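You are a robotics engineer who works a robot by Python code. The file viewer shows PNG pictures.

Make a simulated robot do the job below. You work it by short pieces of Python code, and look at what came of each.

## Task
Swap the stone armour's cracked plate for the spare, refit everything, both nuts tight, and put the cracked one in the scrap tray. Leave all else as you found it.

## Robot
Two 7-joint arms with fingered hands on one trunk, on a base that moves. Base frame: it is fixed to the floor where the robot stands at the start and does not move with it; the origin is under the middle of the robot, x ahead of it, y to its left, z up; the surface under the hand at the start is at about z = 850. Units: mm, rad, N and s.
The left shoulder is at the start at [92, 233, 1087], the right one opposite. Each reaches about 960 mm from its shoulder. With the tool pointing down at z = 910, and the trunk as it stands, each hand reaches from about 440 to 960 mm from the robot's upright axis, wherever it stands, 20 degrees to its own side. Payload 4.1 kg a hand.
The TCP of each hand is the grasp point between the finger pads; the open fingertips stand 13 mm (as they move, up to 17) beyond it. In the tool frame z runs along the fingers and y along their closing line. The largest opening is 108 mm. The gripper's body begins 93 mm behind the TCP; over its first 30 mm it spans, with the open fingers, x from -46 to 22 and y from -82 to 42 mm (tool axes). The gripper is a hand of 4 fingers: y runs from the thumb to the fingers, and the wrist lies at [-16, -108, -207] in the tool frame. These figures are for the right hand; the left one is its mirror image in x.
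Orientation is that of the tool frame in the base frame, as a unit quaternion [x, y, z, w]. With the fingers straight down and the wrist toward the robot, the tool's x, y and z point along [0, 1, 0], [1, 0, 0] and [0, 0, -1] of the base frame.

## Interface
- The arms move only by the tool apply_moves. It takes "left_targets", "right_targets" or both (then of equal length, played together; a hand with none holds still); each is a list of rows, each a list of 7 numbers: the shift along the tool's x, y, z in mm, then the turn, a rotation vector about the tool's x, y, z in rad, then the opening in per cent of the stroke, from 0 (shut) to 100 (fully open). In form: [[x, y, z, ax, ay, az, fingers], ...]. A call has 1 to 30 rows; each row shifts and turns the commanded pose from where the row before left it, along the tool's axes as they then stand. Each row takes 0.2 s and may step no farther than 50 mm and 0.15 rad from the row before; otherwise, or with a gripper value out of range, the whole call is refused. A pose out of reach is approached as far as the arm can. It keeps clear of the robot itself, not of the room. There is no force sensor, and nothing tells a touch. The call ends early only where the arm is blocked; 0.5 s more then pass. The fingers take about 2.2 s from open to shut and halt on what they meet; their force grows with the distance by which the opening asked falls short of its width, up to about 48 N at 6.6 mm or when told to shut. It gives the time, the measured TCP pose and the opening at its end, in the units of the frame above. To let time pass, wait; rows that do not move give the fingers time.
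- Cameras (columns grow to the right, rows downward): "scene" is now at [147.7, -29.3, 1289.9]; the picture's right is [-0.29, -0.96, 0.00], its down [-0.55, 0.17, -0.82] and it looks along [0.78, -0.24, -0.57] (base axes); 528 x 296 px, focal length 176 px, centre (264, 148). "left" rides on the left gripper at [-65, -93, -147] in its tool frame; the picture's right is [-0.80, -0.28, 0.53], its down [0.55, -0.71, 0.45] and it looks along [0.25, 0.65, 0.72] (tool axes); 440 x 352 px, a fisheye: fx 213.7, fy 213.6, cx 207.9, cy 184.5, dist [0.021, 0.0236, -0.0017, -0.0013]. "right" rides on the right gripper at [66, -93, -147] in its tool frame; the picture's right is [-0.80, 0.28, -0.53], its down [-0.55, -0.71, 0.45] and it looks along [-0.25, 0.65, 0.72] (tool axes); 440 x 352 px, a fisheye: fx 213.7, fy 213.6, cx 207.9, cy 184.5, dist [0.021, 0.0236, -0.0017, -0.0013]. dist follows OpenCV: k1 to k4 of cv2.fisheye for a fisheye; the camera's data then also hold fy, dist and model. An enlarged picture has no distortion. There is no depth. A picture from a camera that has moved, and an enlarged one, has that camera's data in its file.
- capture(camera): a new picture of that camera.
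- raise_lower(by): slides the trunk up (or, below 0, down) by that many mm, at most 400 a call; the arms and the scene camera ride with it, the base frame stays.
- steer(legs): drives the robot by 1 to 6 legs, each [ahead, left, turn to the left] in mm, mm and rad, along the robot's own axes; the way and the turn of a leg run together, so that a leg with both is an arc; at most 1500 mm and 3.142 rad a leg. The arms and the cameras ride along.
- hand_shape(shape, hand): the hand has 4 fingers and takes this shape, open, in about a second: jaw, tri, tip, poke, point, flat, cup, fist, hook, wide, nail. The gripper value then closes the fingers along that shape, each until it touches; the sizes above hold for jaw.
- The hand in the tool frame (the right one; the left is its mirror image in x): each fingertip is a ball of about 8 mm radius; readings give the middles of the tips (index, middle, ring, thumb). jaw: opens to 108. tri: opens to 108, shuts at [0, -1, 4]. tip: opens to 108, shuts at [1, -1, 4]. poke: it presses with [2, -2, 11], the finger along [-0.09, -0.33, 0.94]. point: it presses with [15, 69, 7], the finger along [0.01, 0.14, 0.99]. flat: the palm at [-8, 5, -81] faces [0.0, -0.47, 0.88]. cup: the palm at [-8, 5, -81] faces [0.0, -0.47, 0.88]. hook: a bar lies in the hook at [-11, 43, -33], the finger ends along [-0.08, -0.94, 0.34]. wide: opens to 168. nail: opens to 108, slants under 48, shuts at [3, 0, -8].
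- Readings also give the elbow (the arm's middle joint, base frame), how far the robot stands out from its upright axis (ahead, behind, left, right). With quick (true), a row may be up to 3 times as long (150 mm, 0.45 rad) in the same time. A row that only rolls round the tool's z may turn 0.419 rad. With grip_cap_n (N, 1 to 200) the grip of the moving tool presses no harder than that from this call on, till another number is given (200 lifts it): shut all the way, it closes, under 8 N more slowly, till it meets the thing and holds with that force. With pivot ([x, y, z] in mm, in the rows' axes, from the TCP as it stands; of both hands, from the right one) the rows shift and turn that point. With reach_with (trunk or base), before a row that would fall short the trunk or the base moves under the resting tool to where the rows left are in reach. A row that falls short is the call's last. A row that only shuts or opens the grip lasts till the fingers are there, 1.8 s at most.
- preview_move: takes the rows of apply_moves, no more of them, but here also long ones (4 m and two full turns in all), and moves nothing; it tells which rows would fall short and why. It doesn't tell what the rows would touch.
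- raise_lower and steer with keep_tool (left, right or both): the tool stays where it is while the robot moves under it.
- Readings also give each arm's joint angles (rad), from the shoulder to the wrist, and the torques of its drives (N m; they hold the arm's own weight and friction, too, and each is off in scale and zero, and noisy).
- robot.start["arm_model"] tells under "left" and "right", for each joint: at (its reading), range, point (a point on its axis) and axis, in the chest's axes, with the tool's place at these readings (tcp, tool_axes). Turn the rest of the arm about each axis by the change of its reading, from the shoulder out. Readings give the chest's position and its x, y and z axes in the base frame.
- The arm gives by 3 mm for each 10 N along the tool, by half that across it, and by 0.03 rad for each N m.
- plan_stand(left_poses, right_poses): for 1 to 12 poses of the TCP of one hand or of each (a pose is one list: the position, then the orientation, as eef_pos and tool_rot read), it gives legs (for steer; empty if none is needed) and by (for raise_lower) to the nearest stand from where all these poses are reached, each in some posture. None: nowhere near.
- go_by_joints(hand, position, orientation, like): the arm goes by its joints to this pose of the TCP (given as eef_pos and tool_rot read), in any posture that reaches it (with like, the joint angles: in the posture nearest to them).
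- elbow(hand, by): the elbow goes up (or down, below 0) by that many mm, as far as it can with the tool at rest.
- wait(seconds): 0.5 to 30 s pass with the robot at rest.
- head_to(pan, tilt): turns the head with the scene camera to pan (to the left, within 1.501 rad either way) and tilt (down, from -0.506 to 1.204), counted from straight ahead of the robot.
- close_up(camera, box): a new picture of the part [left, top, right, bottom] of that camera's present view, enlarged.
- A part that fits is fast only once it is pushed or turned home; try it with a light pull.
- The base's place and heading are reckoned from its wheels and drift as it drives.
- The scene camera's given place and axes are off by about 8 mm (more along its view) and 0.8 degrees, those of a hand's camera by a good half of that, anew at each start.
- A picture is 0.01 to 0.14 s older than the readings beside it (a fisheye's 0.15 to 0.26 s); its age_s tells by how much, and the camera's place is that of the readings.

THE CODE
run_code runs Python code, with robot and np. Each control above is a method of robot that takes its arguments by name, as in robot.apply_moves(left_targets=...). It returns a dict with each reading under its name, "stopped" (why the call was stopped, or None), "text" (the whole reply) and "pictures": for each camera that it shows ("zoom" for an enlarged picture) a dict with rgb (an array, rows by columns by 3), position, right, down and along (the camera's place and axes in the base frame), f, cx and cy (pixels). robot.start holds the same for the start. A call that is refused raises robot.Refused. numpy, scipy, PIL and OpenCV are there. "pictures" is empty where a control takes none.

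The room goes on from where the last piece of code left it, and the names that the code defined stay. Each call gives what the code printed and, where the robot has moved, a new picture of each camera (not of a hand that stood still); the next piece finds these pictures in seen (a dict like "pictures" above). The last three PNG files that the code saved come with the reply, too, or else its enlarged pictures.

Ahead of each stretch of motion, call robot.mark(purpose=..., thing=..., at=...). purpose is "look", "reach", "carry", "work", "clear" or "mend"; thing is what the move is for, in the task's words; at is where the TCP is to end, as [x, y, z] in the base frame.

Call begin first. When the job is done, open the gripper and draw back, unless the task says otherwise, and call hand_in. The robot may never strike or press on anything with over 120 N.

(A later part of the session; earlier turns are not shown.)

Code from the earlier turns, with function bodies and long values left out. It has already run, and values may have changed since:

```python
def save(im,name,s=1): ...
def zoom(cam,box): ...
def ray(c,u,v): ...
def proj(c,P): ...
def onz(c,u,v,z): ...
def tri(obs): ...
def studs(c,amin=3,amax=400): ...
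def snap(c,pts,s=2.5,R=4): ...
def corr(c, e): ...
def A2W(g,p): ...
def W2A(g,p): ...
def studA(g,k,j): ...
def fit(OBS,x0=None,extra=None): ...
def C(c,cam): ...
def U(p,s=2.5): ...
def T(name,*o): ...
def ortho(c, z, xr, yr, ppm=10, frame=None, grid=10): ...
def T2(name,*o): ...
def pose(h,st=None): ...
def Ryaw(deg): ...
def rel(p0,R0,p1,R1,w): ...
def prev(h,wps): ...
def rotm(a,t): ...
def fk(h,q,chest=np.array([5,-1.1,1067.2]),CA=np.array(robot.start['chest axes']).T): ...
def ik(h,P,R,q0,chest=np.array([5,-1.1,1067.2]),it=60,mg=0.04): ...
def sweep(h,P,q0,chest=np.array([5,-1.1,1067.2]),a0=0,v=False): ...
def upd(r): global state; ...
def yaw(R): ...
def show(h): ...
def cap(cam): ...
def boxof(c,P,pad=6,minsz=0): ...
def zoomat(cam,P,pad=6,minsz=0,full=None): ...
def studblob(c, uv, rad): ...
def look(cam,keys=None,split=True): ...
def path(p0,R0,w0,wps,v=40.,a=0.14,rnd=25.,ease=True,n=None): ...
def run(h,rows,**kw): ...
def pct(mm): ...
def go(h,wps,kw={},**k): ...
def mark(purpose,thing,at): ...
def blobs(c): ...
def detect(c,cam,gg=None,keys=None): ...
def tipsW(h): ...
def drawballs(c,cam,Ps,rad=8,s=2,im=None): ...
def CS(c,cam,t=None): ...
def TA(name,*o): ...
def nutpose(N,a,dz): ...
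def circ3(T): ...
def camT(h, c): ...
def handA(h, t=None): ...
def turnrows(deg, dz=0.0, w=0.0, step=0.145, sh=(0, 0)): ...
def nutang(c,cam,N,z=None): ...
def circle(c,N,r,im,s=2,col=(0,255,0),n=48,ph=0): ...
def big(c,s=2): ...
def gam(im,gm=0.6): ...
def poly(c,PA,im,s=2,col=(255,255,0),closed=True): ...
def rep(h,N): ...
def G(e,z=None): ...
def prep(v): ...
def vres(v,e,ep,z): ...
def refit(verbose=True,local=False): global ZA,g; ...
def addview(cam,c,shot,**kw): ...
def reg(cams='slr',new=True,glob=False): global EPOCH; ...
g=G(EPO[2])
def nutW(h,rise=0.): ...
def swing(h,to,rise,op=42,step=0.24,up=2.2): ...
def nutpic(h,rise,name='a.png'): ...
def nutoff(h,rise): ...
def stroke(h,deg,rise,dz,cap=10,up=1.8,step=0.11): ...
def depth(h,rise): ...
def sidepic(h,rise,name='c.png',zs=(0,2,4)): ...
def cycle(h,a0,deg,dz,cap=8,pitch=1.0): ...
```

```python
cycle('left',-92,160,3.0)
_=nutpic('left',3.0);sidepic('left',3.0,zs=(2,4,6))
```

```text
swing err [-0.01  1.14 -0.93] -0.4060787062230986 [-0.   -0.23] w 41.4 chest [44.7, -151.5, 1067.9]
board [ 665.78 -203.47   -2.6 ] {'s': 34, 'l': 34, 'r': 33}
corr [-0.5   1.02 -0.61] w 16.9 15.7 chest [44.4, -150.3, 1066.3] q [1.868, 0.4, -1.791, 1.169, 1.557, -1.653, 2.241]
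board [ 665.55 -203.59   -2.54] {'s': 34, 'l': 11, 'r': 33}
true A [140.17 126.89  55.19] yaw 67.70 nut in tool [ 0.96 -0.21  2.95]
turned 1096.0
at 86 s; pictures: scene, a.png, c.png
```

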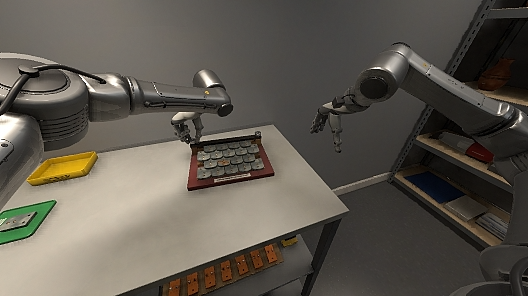

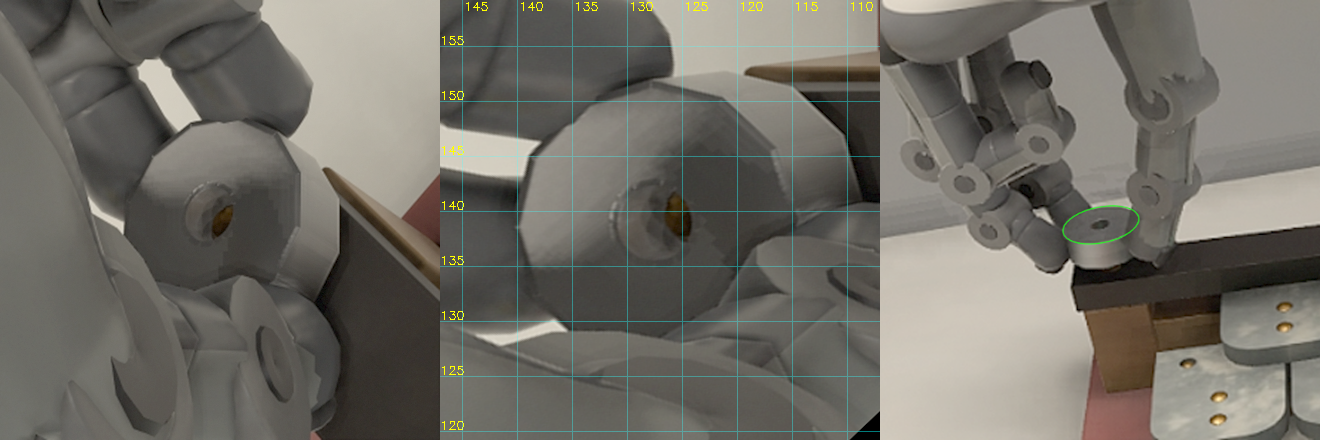

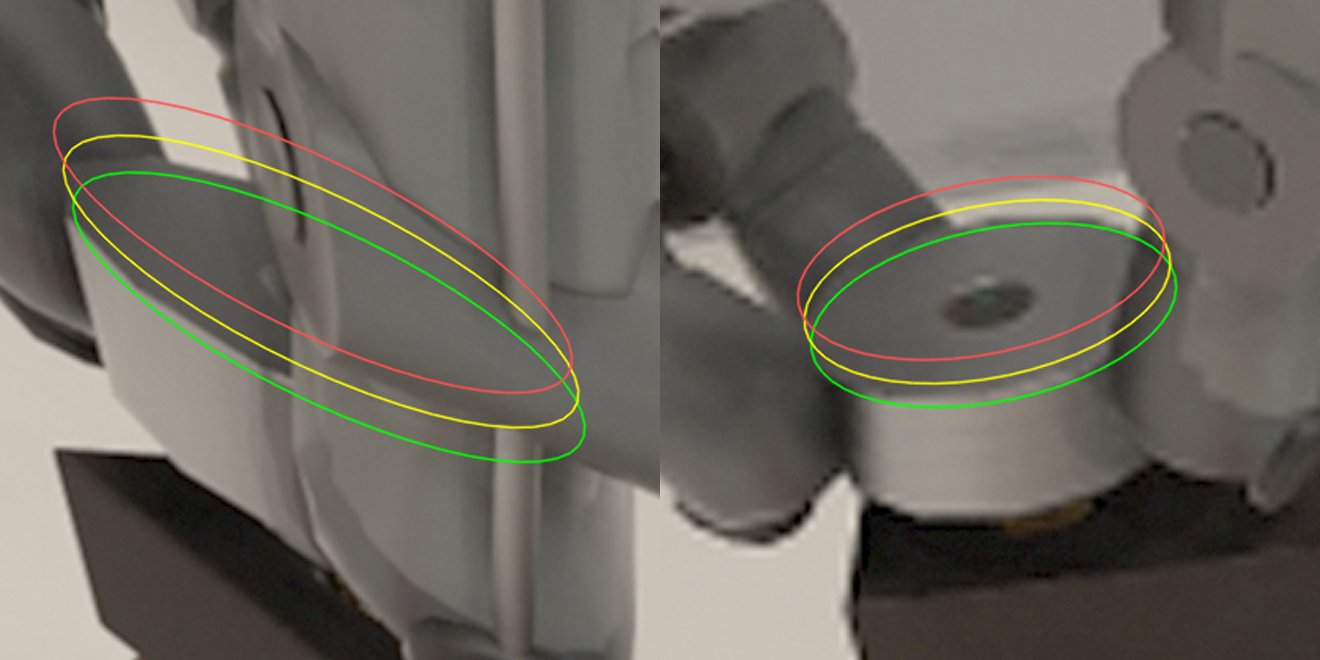

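```python
mark('work','left nut',pose('left')[0]+[0,0,4])
run('left',[[0,0,-2,0,0,0,0],[0,0,-2,0,0,0,0]]);reg();rep('left',(139.2,127,52.1));show('left')
_=nutpic('left',3.0);sidepic('left',4.0,zs=(2,4,6))
```

```text
board [ 666.19 -203.56   -2.52] {'s': 34, 'l': 11, 'r': 33}
true A [139.29 127.26  56.4 ] yaw 67.71 nut in tool [-0.   -0.26  4.31]
left t 86.9 [810.4 -82.3 933.7] A [138.74 127.48  56.67] yaw 67.63 z [ -0.16  -0.2  -57.3 ] w 14.8
   tips [[-9.7, 14.1, 5.0], [9.2, 15.2, 5.7], [27.0, -3.5, -69.5], [1.3, -19.1, 3.4]] 
   q [1.871, 0.4, -1.789, 1.168, 1.559, -1.658, 2.238] tau [33.35, 10.44, 8.26, -5.45, -2.85, -0.84, 0.18]
at 87 s; pictures: scene, a.png, c.png
```

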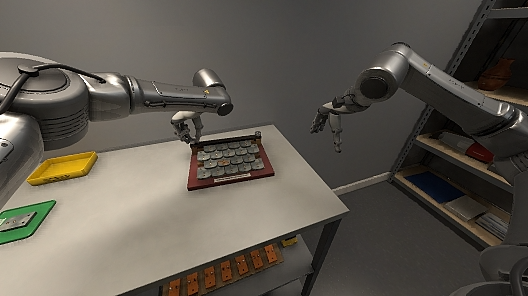

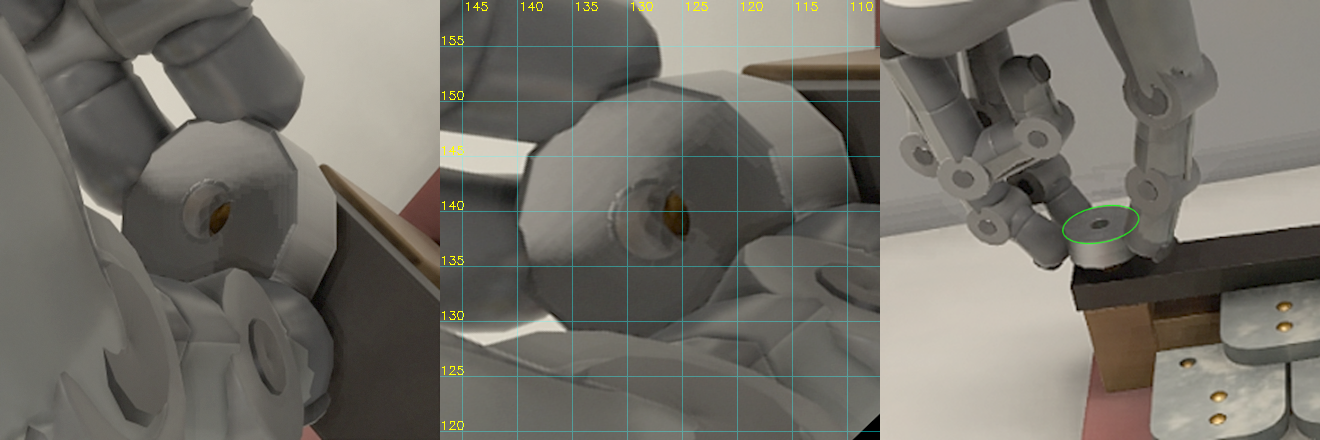

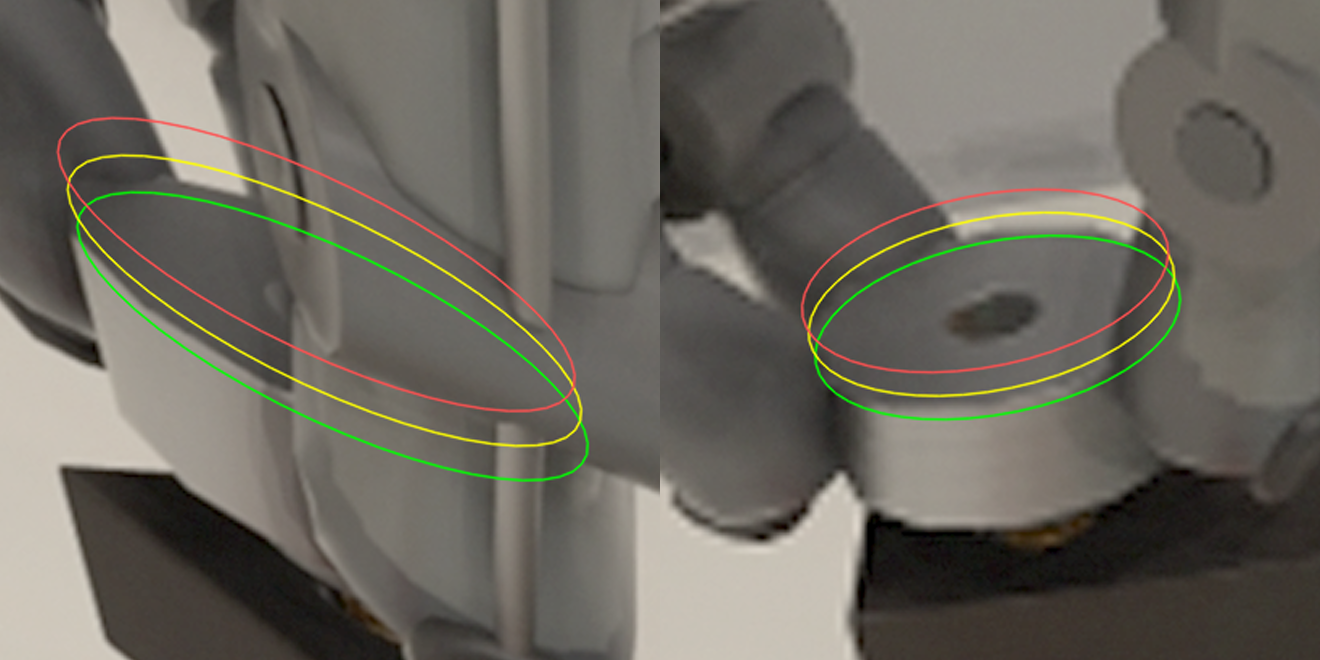

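```python
cycle('left',-92,160,4.0);show('left')
_=nutpic('left',3.4);sidepic('left',4.0,zs=(2,4,6))
```

```text
swing err [ 1.1  -0.1   3.93] -0.2914112222002814 [-0.12 -0.11] w 38.3 chest [45.1, -151.2, 1068.7]
board [ 665.67 -203.29   -2.8 ] {'s': 34, 'l': 34, 'r': 33}
corr [-2.71  0.13  3.69] w 18.8 18.1 chest [44.8, -152.0, 1067.4] q [1.899, 0.394, -1.84, 1.176, 1.599, -1.632, 2.253]
board [ 664.18 -202.73   -1.91] {'s': 34, 'l': 11, 'r': 33}
true A [141.18 125.56  57.13] yaw 68.03 nut in tool [2.36 0.64 4.45]
turned 1253.0
left t 98.3 [808.1 -81.6 934.7] A [139.81 125.86  57.67] yaw 68.10 z [  0.2    0.43 -57.3 ] w 18.1
   tips [[-9.4, 14.3, 3.7], [10.2, 15.6, 3.8], [27.0, -4.2, -70.5], [1.0, -18.4, 4.0]] 
   q [1.899, 0.394, -1.84, 1.176, 1.599, -1.632, 2.253] tau [29.11, 8.72, 7.06, -4.31, -1.84, -0.62, 0.0]
at 98 s; pictures: scene, left, a.png, c.png
```

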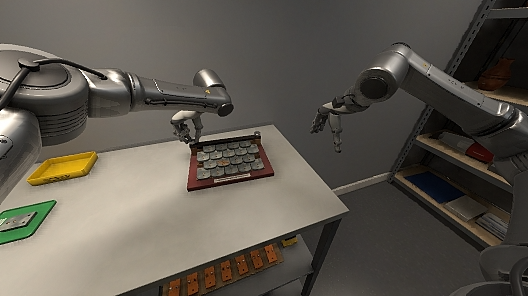

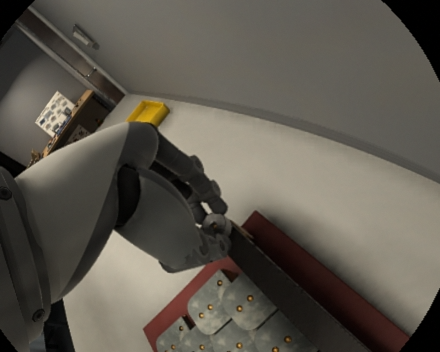

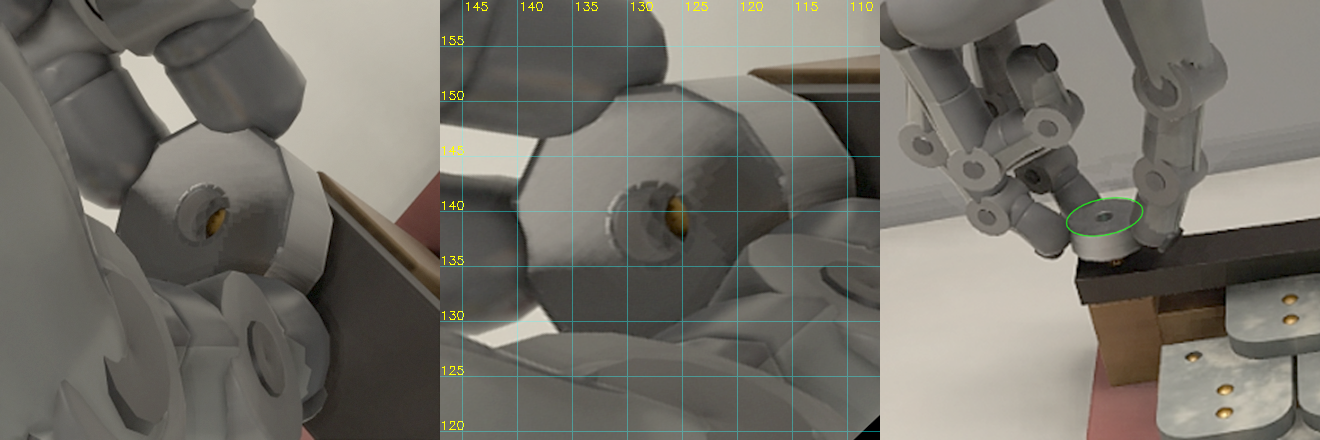

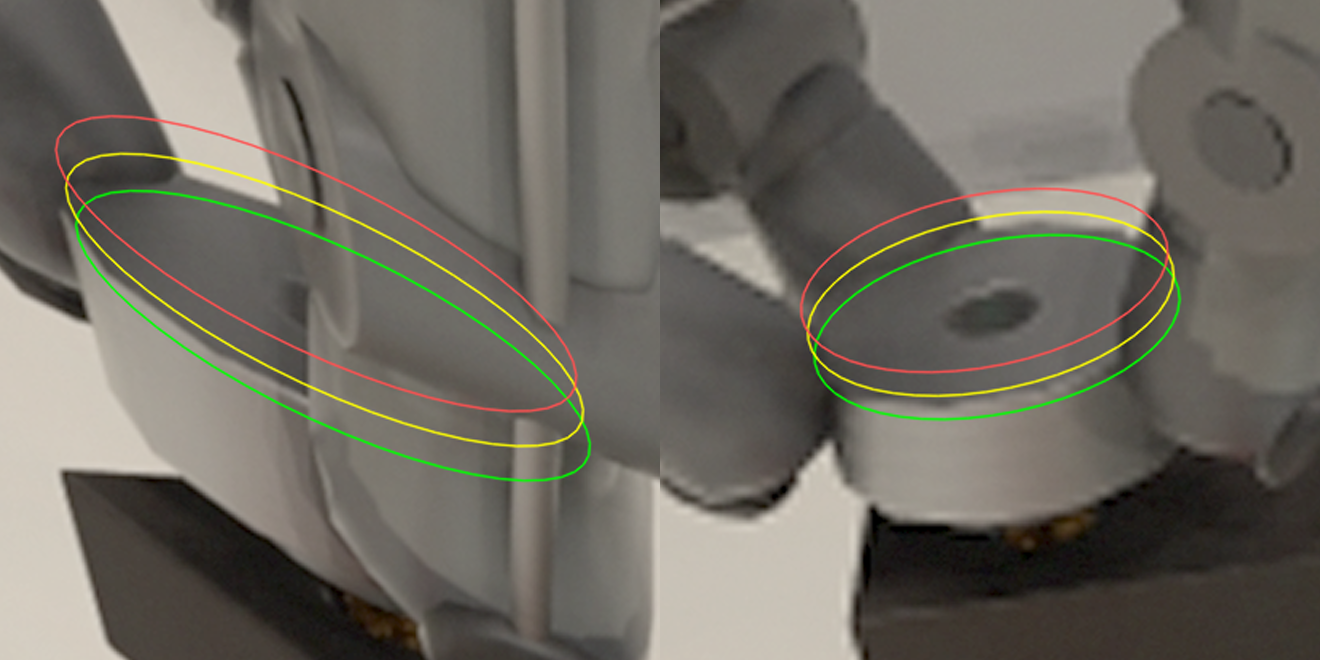

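```python
cycle('left',-92,160,3.5);show('left')
_=nutpic('left',3.8);sidepic('left',4.0,zs=(2,4,6))
```

```text
swing err [0.71 0.74 1.69] -0.17655244213207766 [-0.12 -0.46] w 39.2 chest [44.9, -152.0, 1068.6]
board [ 664.87 -202.14   -2.12] {'s': 34, 'l': 34, 'r': 30}
corr [-0.65  0.19  2.18] w 17.6 18.6 chest [46.3, -150.7, 1067.9] q [1.936, 0.394, -1.909, 1.194, 1.667, -1.576, 2.253]
board [ 665.   -202.82   -1.73] {'s': 34, 'l': 10, 'r': 33}
true A [138.66 127.74  57.51] yaw 67.59 nut in tool [-0.76 -0.48  4.39]
turned 1410.0
left t 110.1 [807.  -79.8 934.8] A [138.22 127.24  57.77] yaw 67.99 z [ -0.07  -0.34 -57.3 ] w 18.6
   tips [[-9.8, 15.4, 4.5], [9.1, 14.2, 3.9], [27.4, -4.6, -71.0], [1.2, -20.2, 3.0]] 
   q [1.936, 0.394, -1.909, 1.194, 1.667, -1.576, 2.253] tau [30.21, 11.31, 6.68, -5.52, -2.25, -0.58, 0.12]
at 110 s; pictures: scene, a.png, c.png
```

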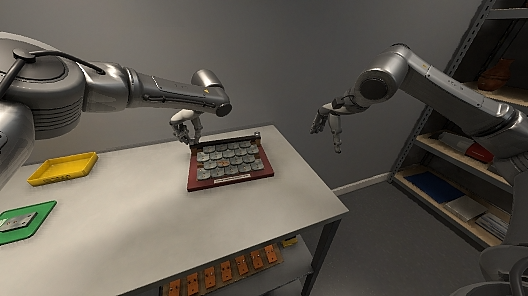

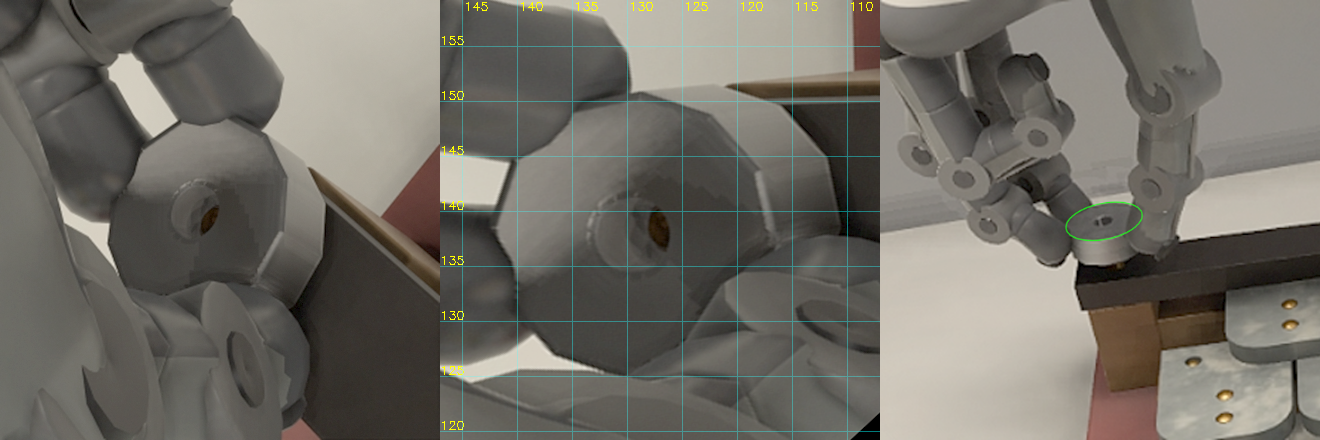

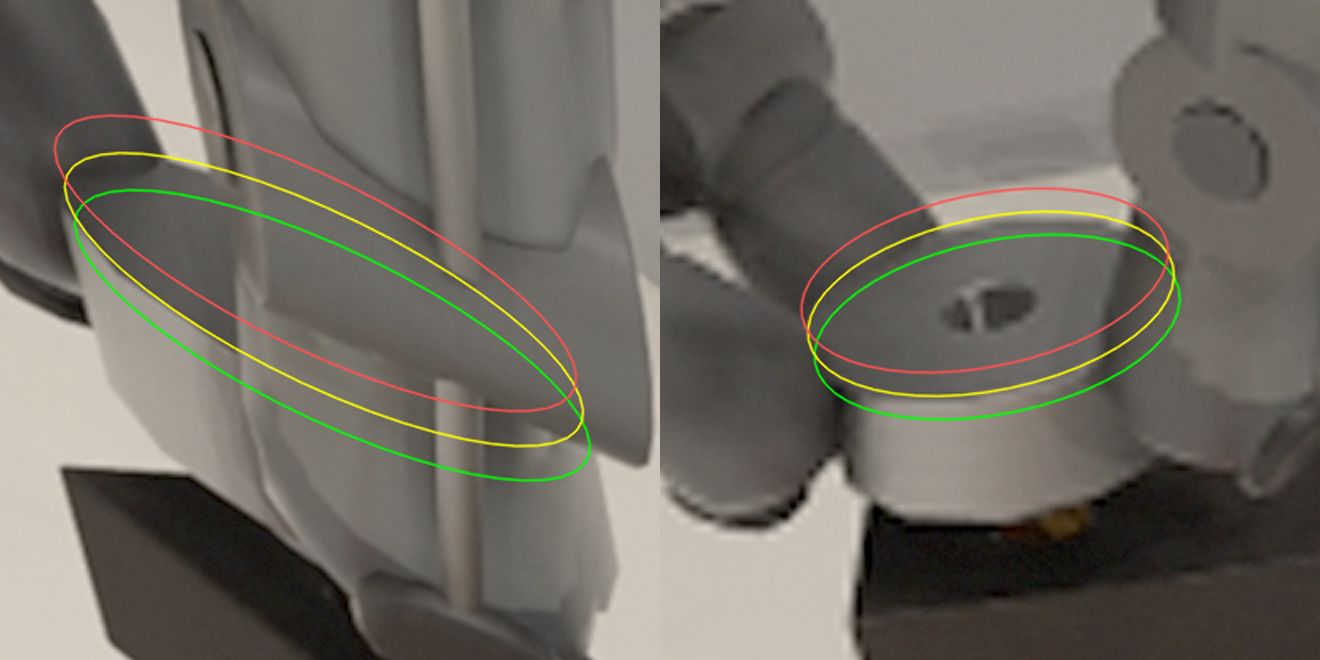

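```python
cycle('left',-92,160,3.5);show('left')
_=nutpic('left',4.3);sidepic('left',5.0,zs=(4,6,8))
```

```text
swing err [0.17 0.67 1.36] 0.39628107129605894 [-0.23 -0.23] w 39.1 chest [43.7, -151.5, 1070.0]
board [ 664.44 -202.06   -1.89] {'s': 34, 'l': 34, 'r': 32}
corr [-0.79 -0.02  1.19] w 19.7 18.2 chest [43.2, -151.8, 1067.7] q [1.977, 0.375, -1.988, 1.183, 1.735, -1.531, 2.246]
board [ 664.73 -202.75   -1.91] {'s': 34, 'l': 11, 'r': 33}
true A [138.99 126.29  60.85] yaw 68.31 nut in tool [0.06 0.74 7.3 ]
turned 1567.0
left t 121.2 [807.9 -81.1 937.8] A [139.04 126.36  60.77] yaw 68.32 z [  0.11  -0.02 -57.3 ] w 18.2
   tips [[-9.0, 14.4, 4.1], [9.1, 14.7, 4.1], [27.1, -3.9, -70.7], [1.2, -18.9, 3.9]] 
   q [1.977, 0.375, -1.988, 1.183, 1.735, -1.531, 2.246] tau [26.04, 11.21, 3.77, -5.85, -1.91, -1.52, 0.01]
at 121 s; pictures: scene, a.png, c.png
```

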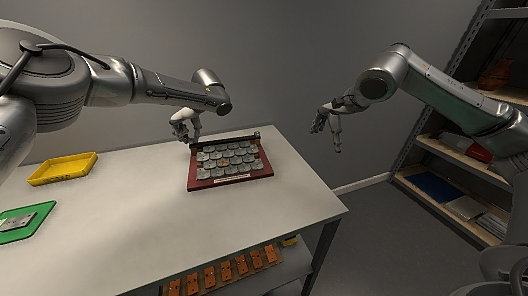

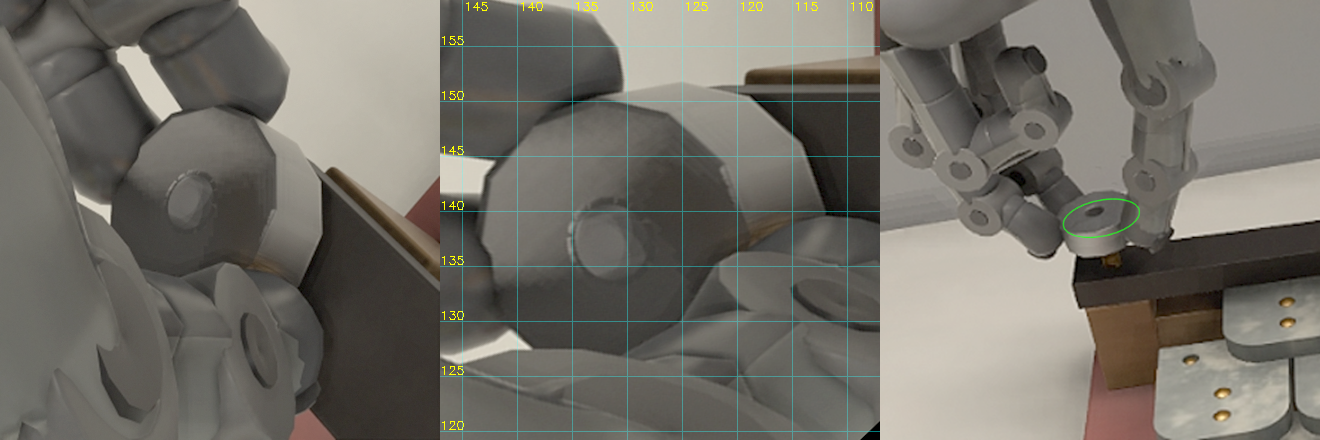

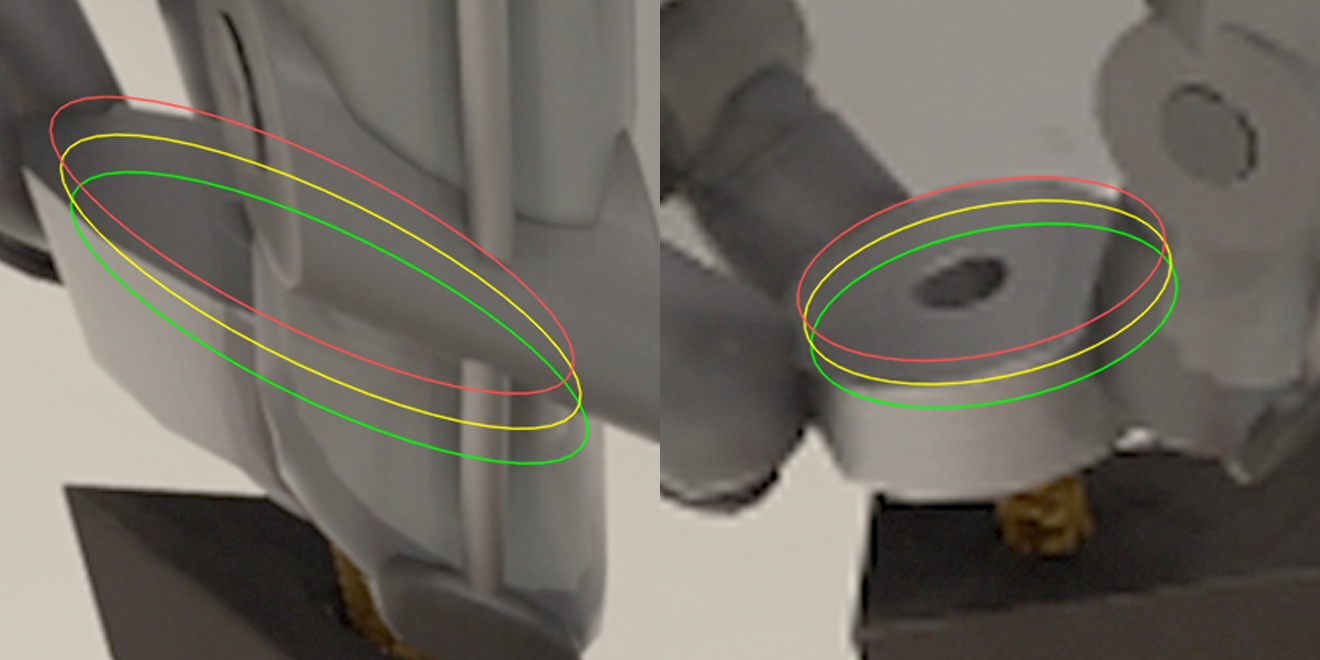

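```python
mark('carry','left nut',pose('left')[0]+[0,0,20])
run('left',[[0,0,-3,0,0,0,0],[0,0,-4,0,0,0,0],[0,0,-6,0,0,0,0],[0,0,-7,0,0,0,0]]);reg();rep('left',(139.2,127,52.1));show('left')
N=nutW('left',10)
a=zoomat('l',[N],minsz=90);save(gam(big(a)),'a.png')
b=zoomat('s',[N],minsz=40);save(gam(big(b)),'b.png')
c=zoomat('r',[N],minsz=36);save(gam(big(c)),'c.png')
```

```text
board [ 664.81 -202.71   -1.94] {'s': 34, 'l': 11, 'r': 34}
true A [139.37 127.3   81.16] yaw 68.29 nut in tool [ 0.06 -0.38 29.05]
left t 122.7 [808.4 -79.9 958.5] A [139.35 127.61  81.47] yaw 68.21 z [  0.02   0.11 -57.3 ] w 18.2
   tips [[-8.6, 16.4, 3.3], [9.2, 15.9, 4.0], [27.1, -3.9, -70.7], [0.0, -18.5, 3.3]] 
   q [1.997, 0.38, -1.972, 1.168, 1.742, -1.559, 2.217] tau [27.22, 9.23, 5.68, -5.25, -1.82, -0.35, 0.06]
at 123 s; pictures: scene, left, a.png, b.png, c.png
```

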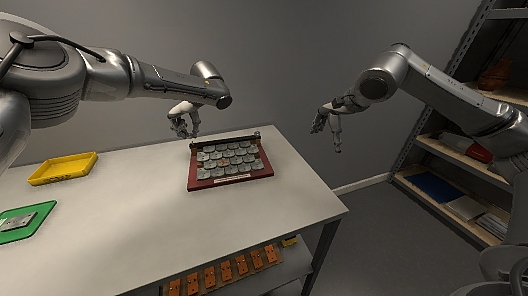

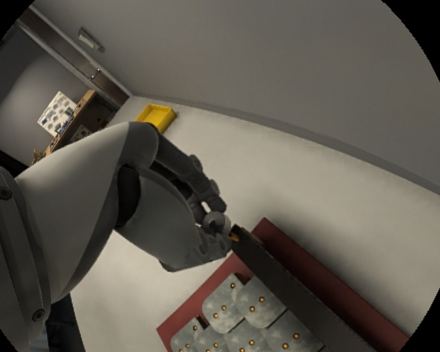

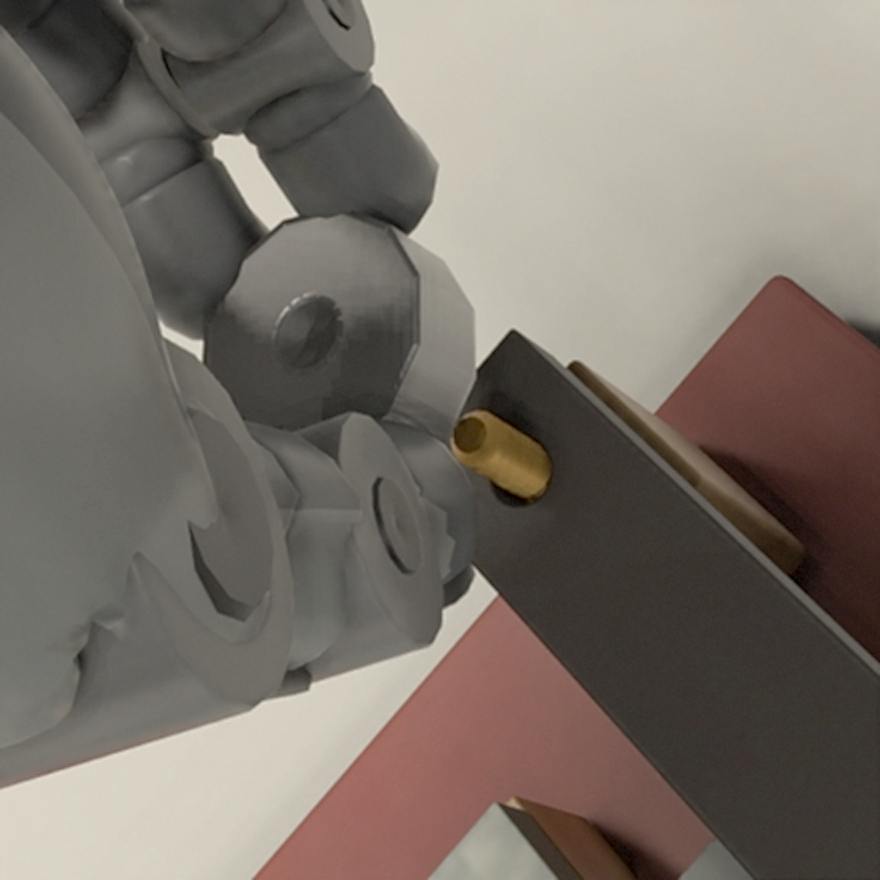

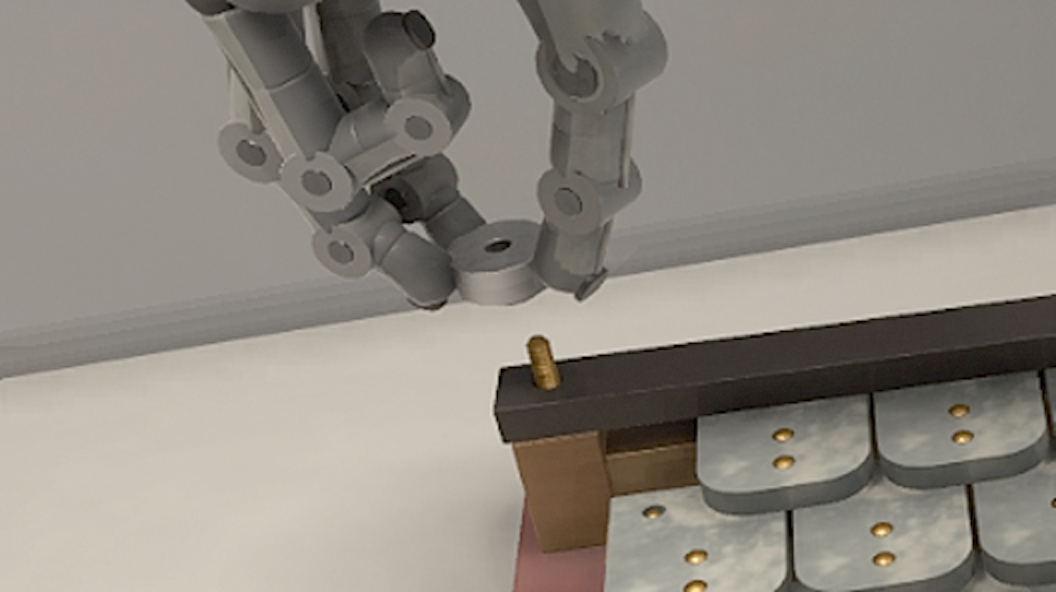

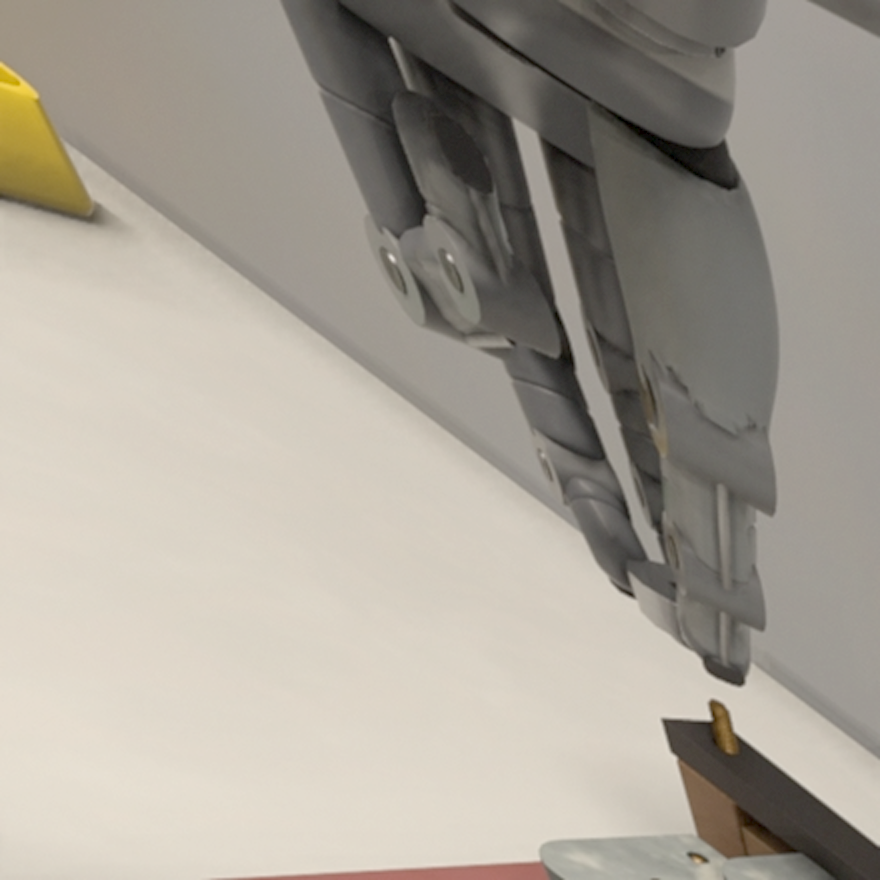

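```python
A_=CS(a,'l');B_=CS(b,'s')
p,R=handA('left')
Pn=TA('nut top hole',(A_,(308,331)),(B_,(497,246)));print(R.inv().apply(Pn-p))
TA('stud top',(A_,(469,435)),(B_,(538,340)))
TA('stud base',(A_,(524,477)),(B_,(547,382)))
TA('bar BL top',(A_,(514,330)),(B_,(499,368)))
fl=A2W(g,(-43,145,-20));fr=A2W(g,(-43,-145,-20))
b1=zoomat('s',[fr],minsz=24);c1=zoomat('r',[fr],minsz=30);save(gam(big(b1)),'a.png');save(gam(big(c1)),'b.png')
```

```text
nut top hole [138.69 130.8   77.11] [0.1, 0.1]
[1.82 3.06 4.05]
stud top [138.85 127.37  48.04] [0.4, 0.4]
stud base [138.23 127.31  34.94] [0.2, 0.2]
bar BL top [149.14 140.38  34.7 ] [0.1, 0.1]
at 123 s; pictures: a.png, b.png
```

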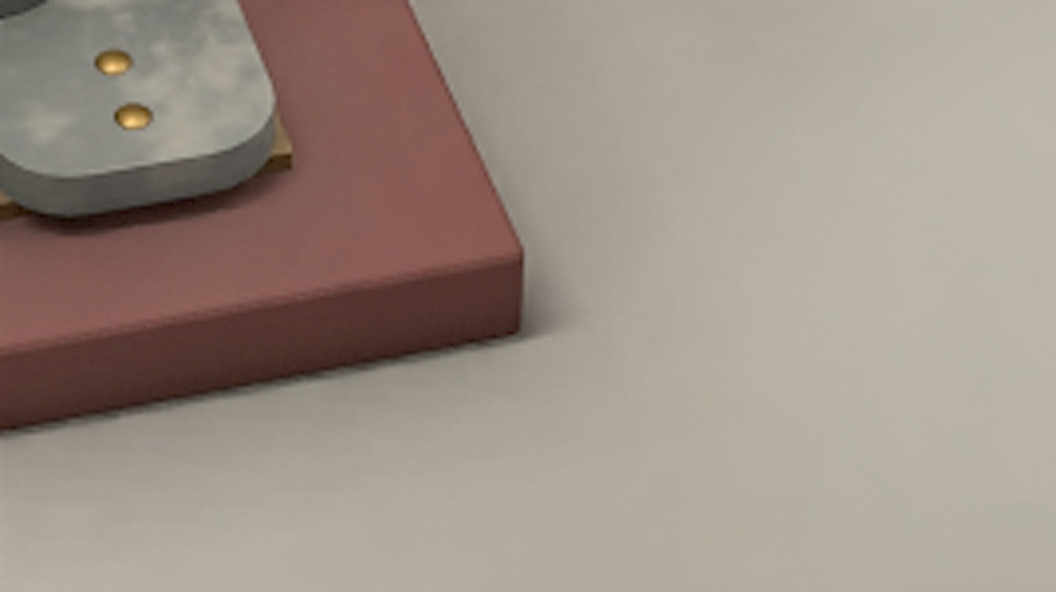

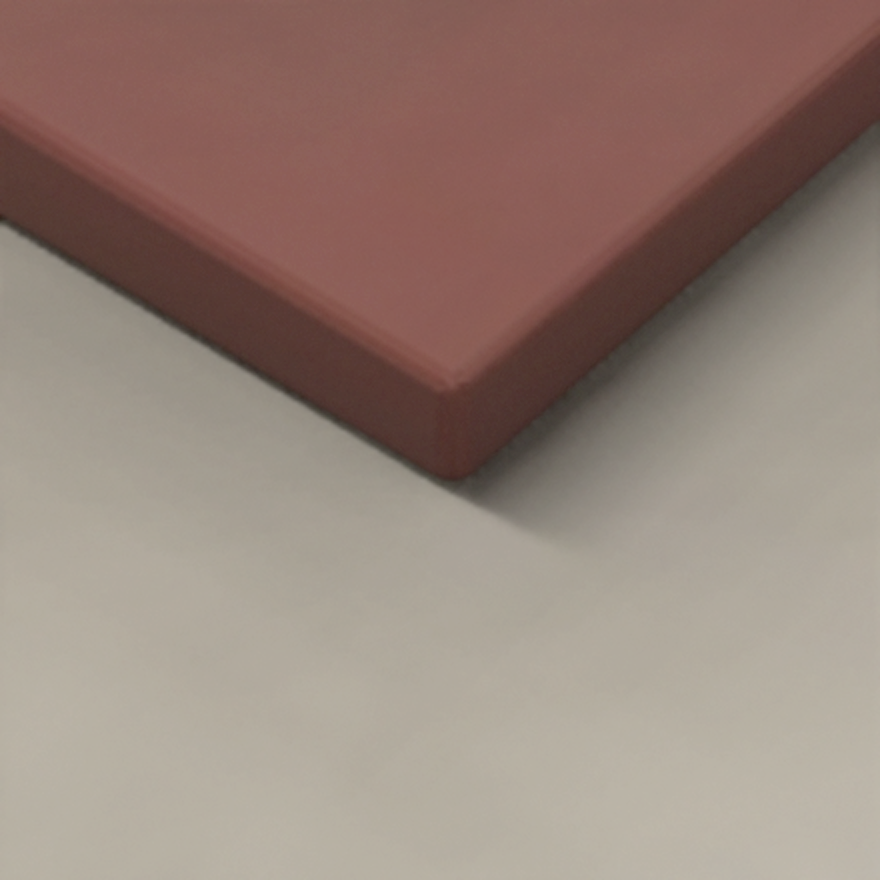

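```python
TA('corner top',(CS(b1,'s'),(522,252)),(CS(c1,'r'),(455,384)))
Pt=TA('corner bot',(CS(b1,'s'),(520,332)),(CS(c1,'r'),(455,483)))
ZT_=Pt[2];print(ZT_)
p,R=pose('left');NL=np.array([805,15,ZT_+19.5])
mark('carry','left nut',NL)
go('left',[(np.array([806,5,955]),Ryaw(25),0),(NL+[0,0,8],Ryaw(15),0)],v=30,rnd=40);show('left');print(NL)
a=zoomat('l',[NL-[0,0,12]],minsz=70);save(gam(big(a)),'a.png')
b=zoomat('s',[NL-[0,0,12]],minsz=30);save(gam(big(b)),'b.png')
```

```text
corner top [ -42.7  -143.95  -12.77] [0.2, 0.2]
corner bot [ -43.04 -144.28  -28.84] [0.0, 0.0]
848.1825295786671
left t 125.9 [804.5  15.2 873.6] A [132.23 222.53  -3.43] yaw 14.95 z [  0.02  -0.16 -57.3 ] w 18.3
   tips [[-9.0, 14.6, 4.3], [9.1, 15.4, 3.5], [27.1, -3.9, -70.7], [0.7, -17.2, 3.4]] 
   q [1.869, 0.831, -2.07, 1.712, 1.143, -0.899, 1.77] tau [25.82, 5.75, 8.51, -3.55, -1.57, -0.06, 0.11]
[805.    15.   867.68]
at 126 s; pictures: scene, left, a.png, b.png
```

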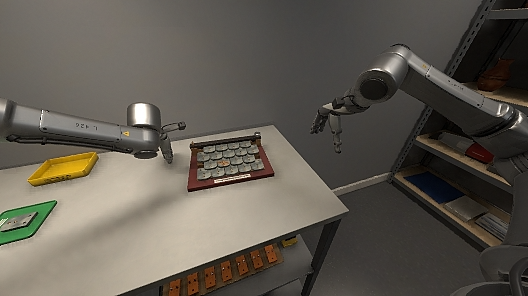

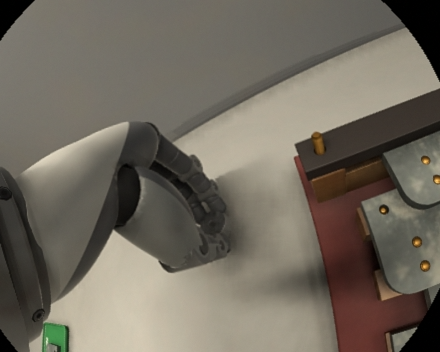

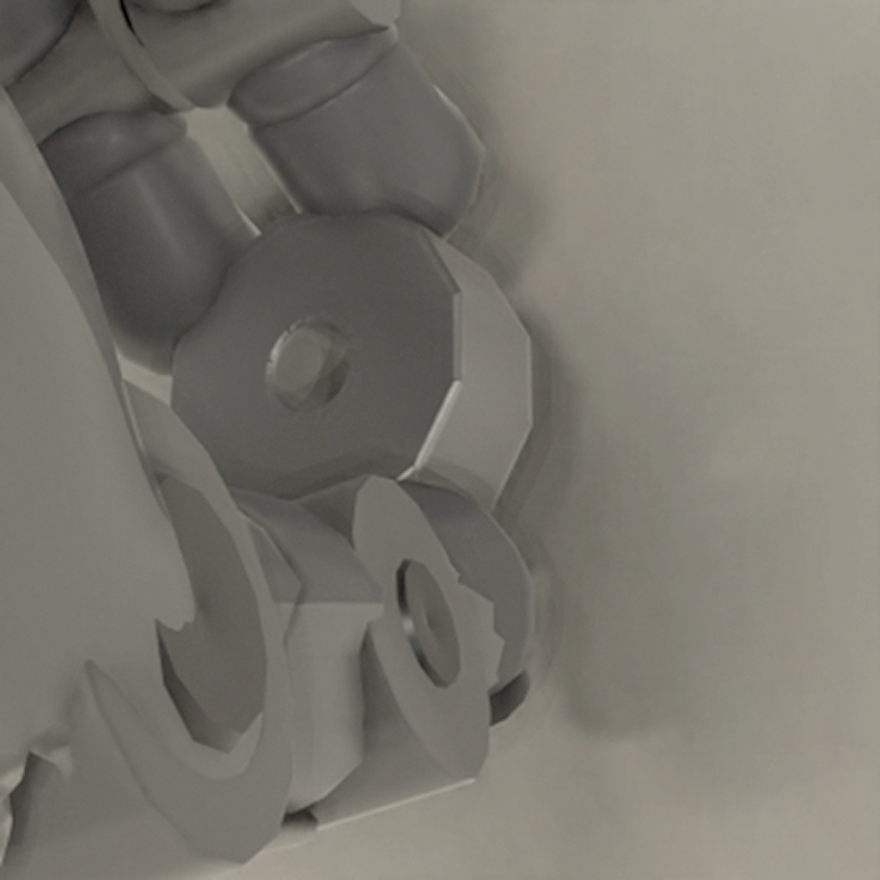

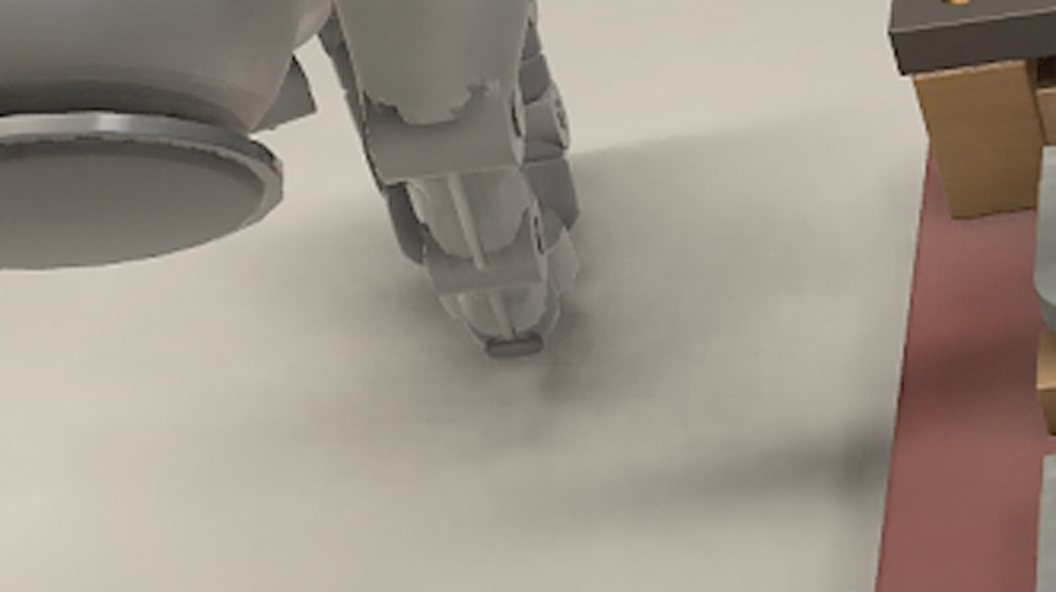

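```python
mark('carry','left nut',[804.5,15.2,866.3])
run('left',[[0,0,4,0,0,0,0],[0,0,3.3,0,0,0,0]]);show('left')
mark('clear','left nut',[804.5,15.2,930])
run('left',[[0,0,0,0,0,0,pct(40)]]);show('left')
a=zoomat('l',[NL-[0,0,12]],minsz=70);save(gam(big(a)),'a.png')
p,R=pose('left');go('left',[(p+[0,0,35],R,pct(42)),(np.array([775,10,965]),Ryaw(-5),pct(42))],v=30);show('left')
reg()
P=nutW('right')+[0,0,40];mark('reach','right nut',P)
upd(robot.hand_shape(shape='tri',hand='right'))
p,R=pose('right');rows=path(p,R,100,[(P,Ryaw(-108),pct(46))])
pv=robot.preview_move(right_targets=rows);print(len(rows),pv['text'])
for a0 in (-108,-115):
    pv=prev('right',[(nutW('right')+[0,0,2],Ryaw(a0))]+[(nutW('right')+[0,0,2],Ryaw(a)) for a in range(-100,41,10)]);print(pv['text'])
```

```text
left t 126.8 [805.   15.7 868.5] A [132.71 223.04  -8.53] yaw 14.95 z [  0.02  -0.16 -57.3 ] w 18.3
   tips [[-9.0, 14.6, 4.3], [9.1, 15.4, 3.5], [27.1, -3.9, -70.7], [0.7, -17.2, 3.4]] 
   q [1.857, 0.827, -2.072, 1.712, 1.127, -0.897, 1.782] tau [26.38, 6.53, 8.43, -3.62, -1.48, -0.03, 0.1]
left t 128.4 [805.8  15.3 867.9] A [133.52 222.67  -9.13] yaw 14.95 z [  0.02  -0.16 -57.3 ] w 39.7
   tips [[-10.4, 27.0, 4.0], [8.6, 27.0, 4.1], [26.9, -7.6, -59.9], [2.2, -28.0, 3.5]] 
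   q [1.855, 0.827, -2.072, 1.71, 1.126, -0.897, 1.782] tau [25.74, 5.84, 8.27, -3.69, -1.42, -0.02, 0.06]
left t 130.2 [775.3  10.7 965.2] A [103.19 217.04  88.17] yaw -4.94 z [ -0.15   0.17 -57.3 ] w 40.9
   tips [[-10.1, 27.6, 4.6], [9.1, 29.1, 4.7], [26.9, -7.6, -59.9], [1.8, -29.0, 2.5]] 
   q [2.011, 0.988, -2.032, 1.831, 1.302, -0.771, 1.337] tau [24.33, 4.41, 8.81, -4.24, -1.42, 0.27, 0.08]
board [ 663.98 -202.93   -1.94] {'s': 34, 'l': 23, 'r': 31}
15 every row is in reach
right fingertips at the last pose, as now bent (base frame): [[788.0, -394.0, 964.0], [768.0, -389.0, 964.0], [774.0, -317.0, 1025.0], [809.0, -273.0, 966.0]]
right hand would fall short: row 15, 16 (row 15: joint 7 at its end (1 is at the shoulder); short by 2.0 mm and 0.07 rad; another posture of the arm reaches the last pose; with reach_with the robot looks for a place from which the rows are in reach)
right fingertips at the last pose, as now bent (base frame): [[837.0, -287.0, 926.0], [851.0, -301.0, 926.0], [808.0, -359.0, 987.0], [755.0, -378.0, 928.0]]
right hand would fall short: row 15, 16 (row 15: joint 7 at its end (1 is at the shoulder); short by 2.0 mm and 0.07 rad; another posture of the arm reaches the last pose; with reach_with the robot looks for a place from which the rows are in reach)
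right fingertips at the last pose, as now bent (base frame): [[837.0, -287.0, 926.0], [851.0, -301.0, 926.0], [808.0, -359.0, 987.0], [755.0, -378.0, 928.0]]
at 131 s; pictures: scene, left, a.png
```

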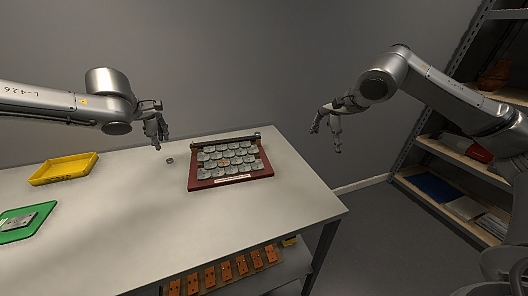

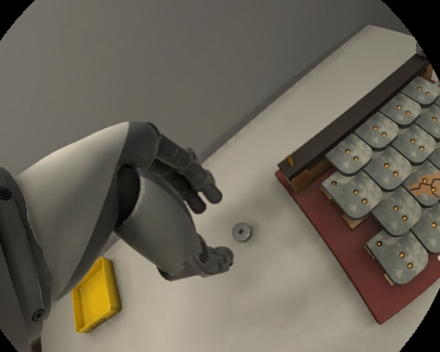

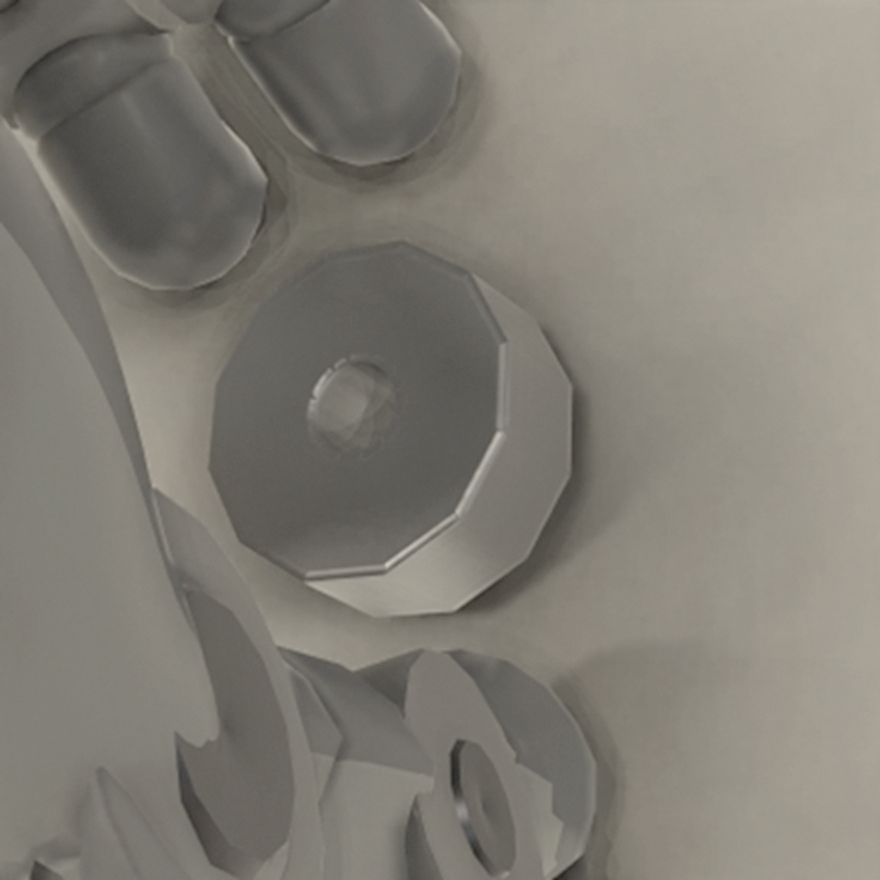

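```python
P=nutW('right')+[0,0,28];mark('reach','right nut',P)
go('right',[(P+[-30,-20,25],Ryaw(-95),pct(50)),(P,Ryaw(-112),pct(44))],rnd=40);show('right');print(P)
reg(glob=True);rep('right',(139.2,-127,49.2))
a,b=nutpic('right',0)
a=zoomat('r',[nutW('right')],minsz=100);save(drawballs(a,'r',tipsW('right')),'b.png')
b=zoomat('s',[nutW('right',15)],minsz=44);save(drawballs(b,'s',tipsW('right')),'c.png')
```

```text
right t 134.9 [ 801.2 -331.9  956.5] A [ 141.51 -124.25   79.47] yaw -112.01 z [ -0.34   0.07 -57.3 ] w 43.7
   tips [[8.3, 30.7, 3.5], [-9.6, 30.3, 3.6], [-26.5, -7.1, -59.6], [-1.5, -30.8, 3.5]] 
   q [1.763, 0.305, -1.571, 0.204, -1.806, 2.035, -1.107] tau [29.49, 8.28, 2.9, -2.33, -0.01, 0.17, 0.11]
[ 798.8  -334.57  954.23]
[[ 0.68  2.49  3.74  0.49 -0.16 -0.41]
 [ 4.16 -4.15 -1.38  0.21 -0.44 -0.54]
 [-2.43  3.27  5.75 -0.09 -0.27 -0.12]] z 876.9209274912631 sd 1.8347850248207085 [0.28 0.36 0.05] rms 0.5405061370236304
  epoch 21 [ 665.5  -203.61   -1.45]
  epoch 22 [ 665.58 -203.56   -1.48]
  epoch 23 [ 665.24 -204.03   -1.51]
  epoch 24 [ 665.33 -204.36   -1.52]
   ('l', 134.9) [ 1.   -0.42  0.76  0.01 -0.07  0.02]
   ('r', 134.9) [ 0.76  0.96 -0.1  -0.06  0.13 -0.1 ]
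   ('s', 134.9) [ 0.18 -0.05 -0.01  0.    0.04  0.02]
board [ 665.33 -204.36   -1.52] {'s': 34, 'l': 23, 'r': 14}
true A [ 137.92 -122.83   79.84] yaw -112.03 nut in tool [ 2.94  3.42 30.62]
at 135 s; pictures: scene, right, a.png, b.png, c.png
```

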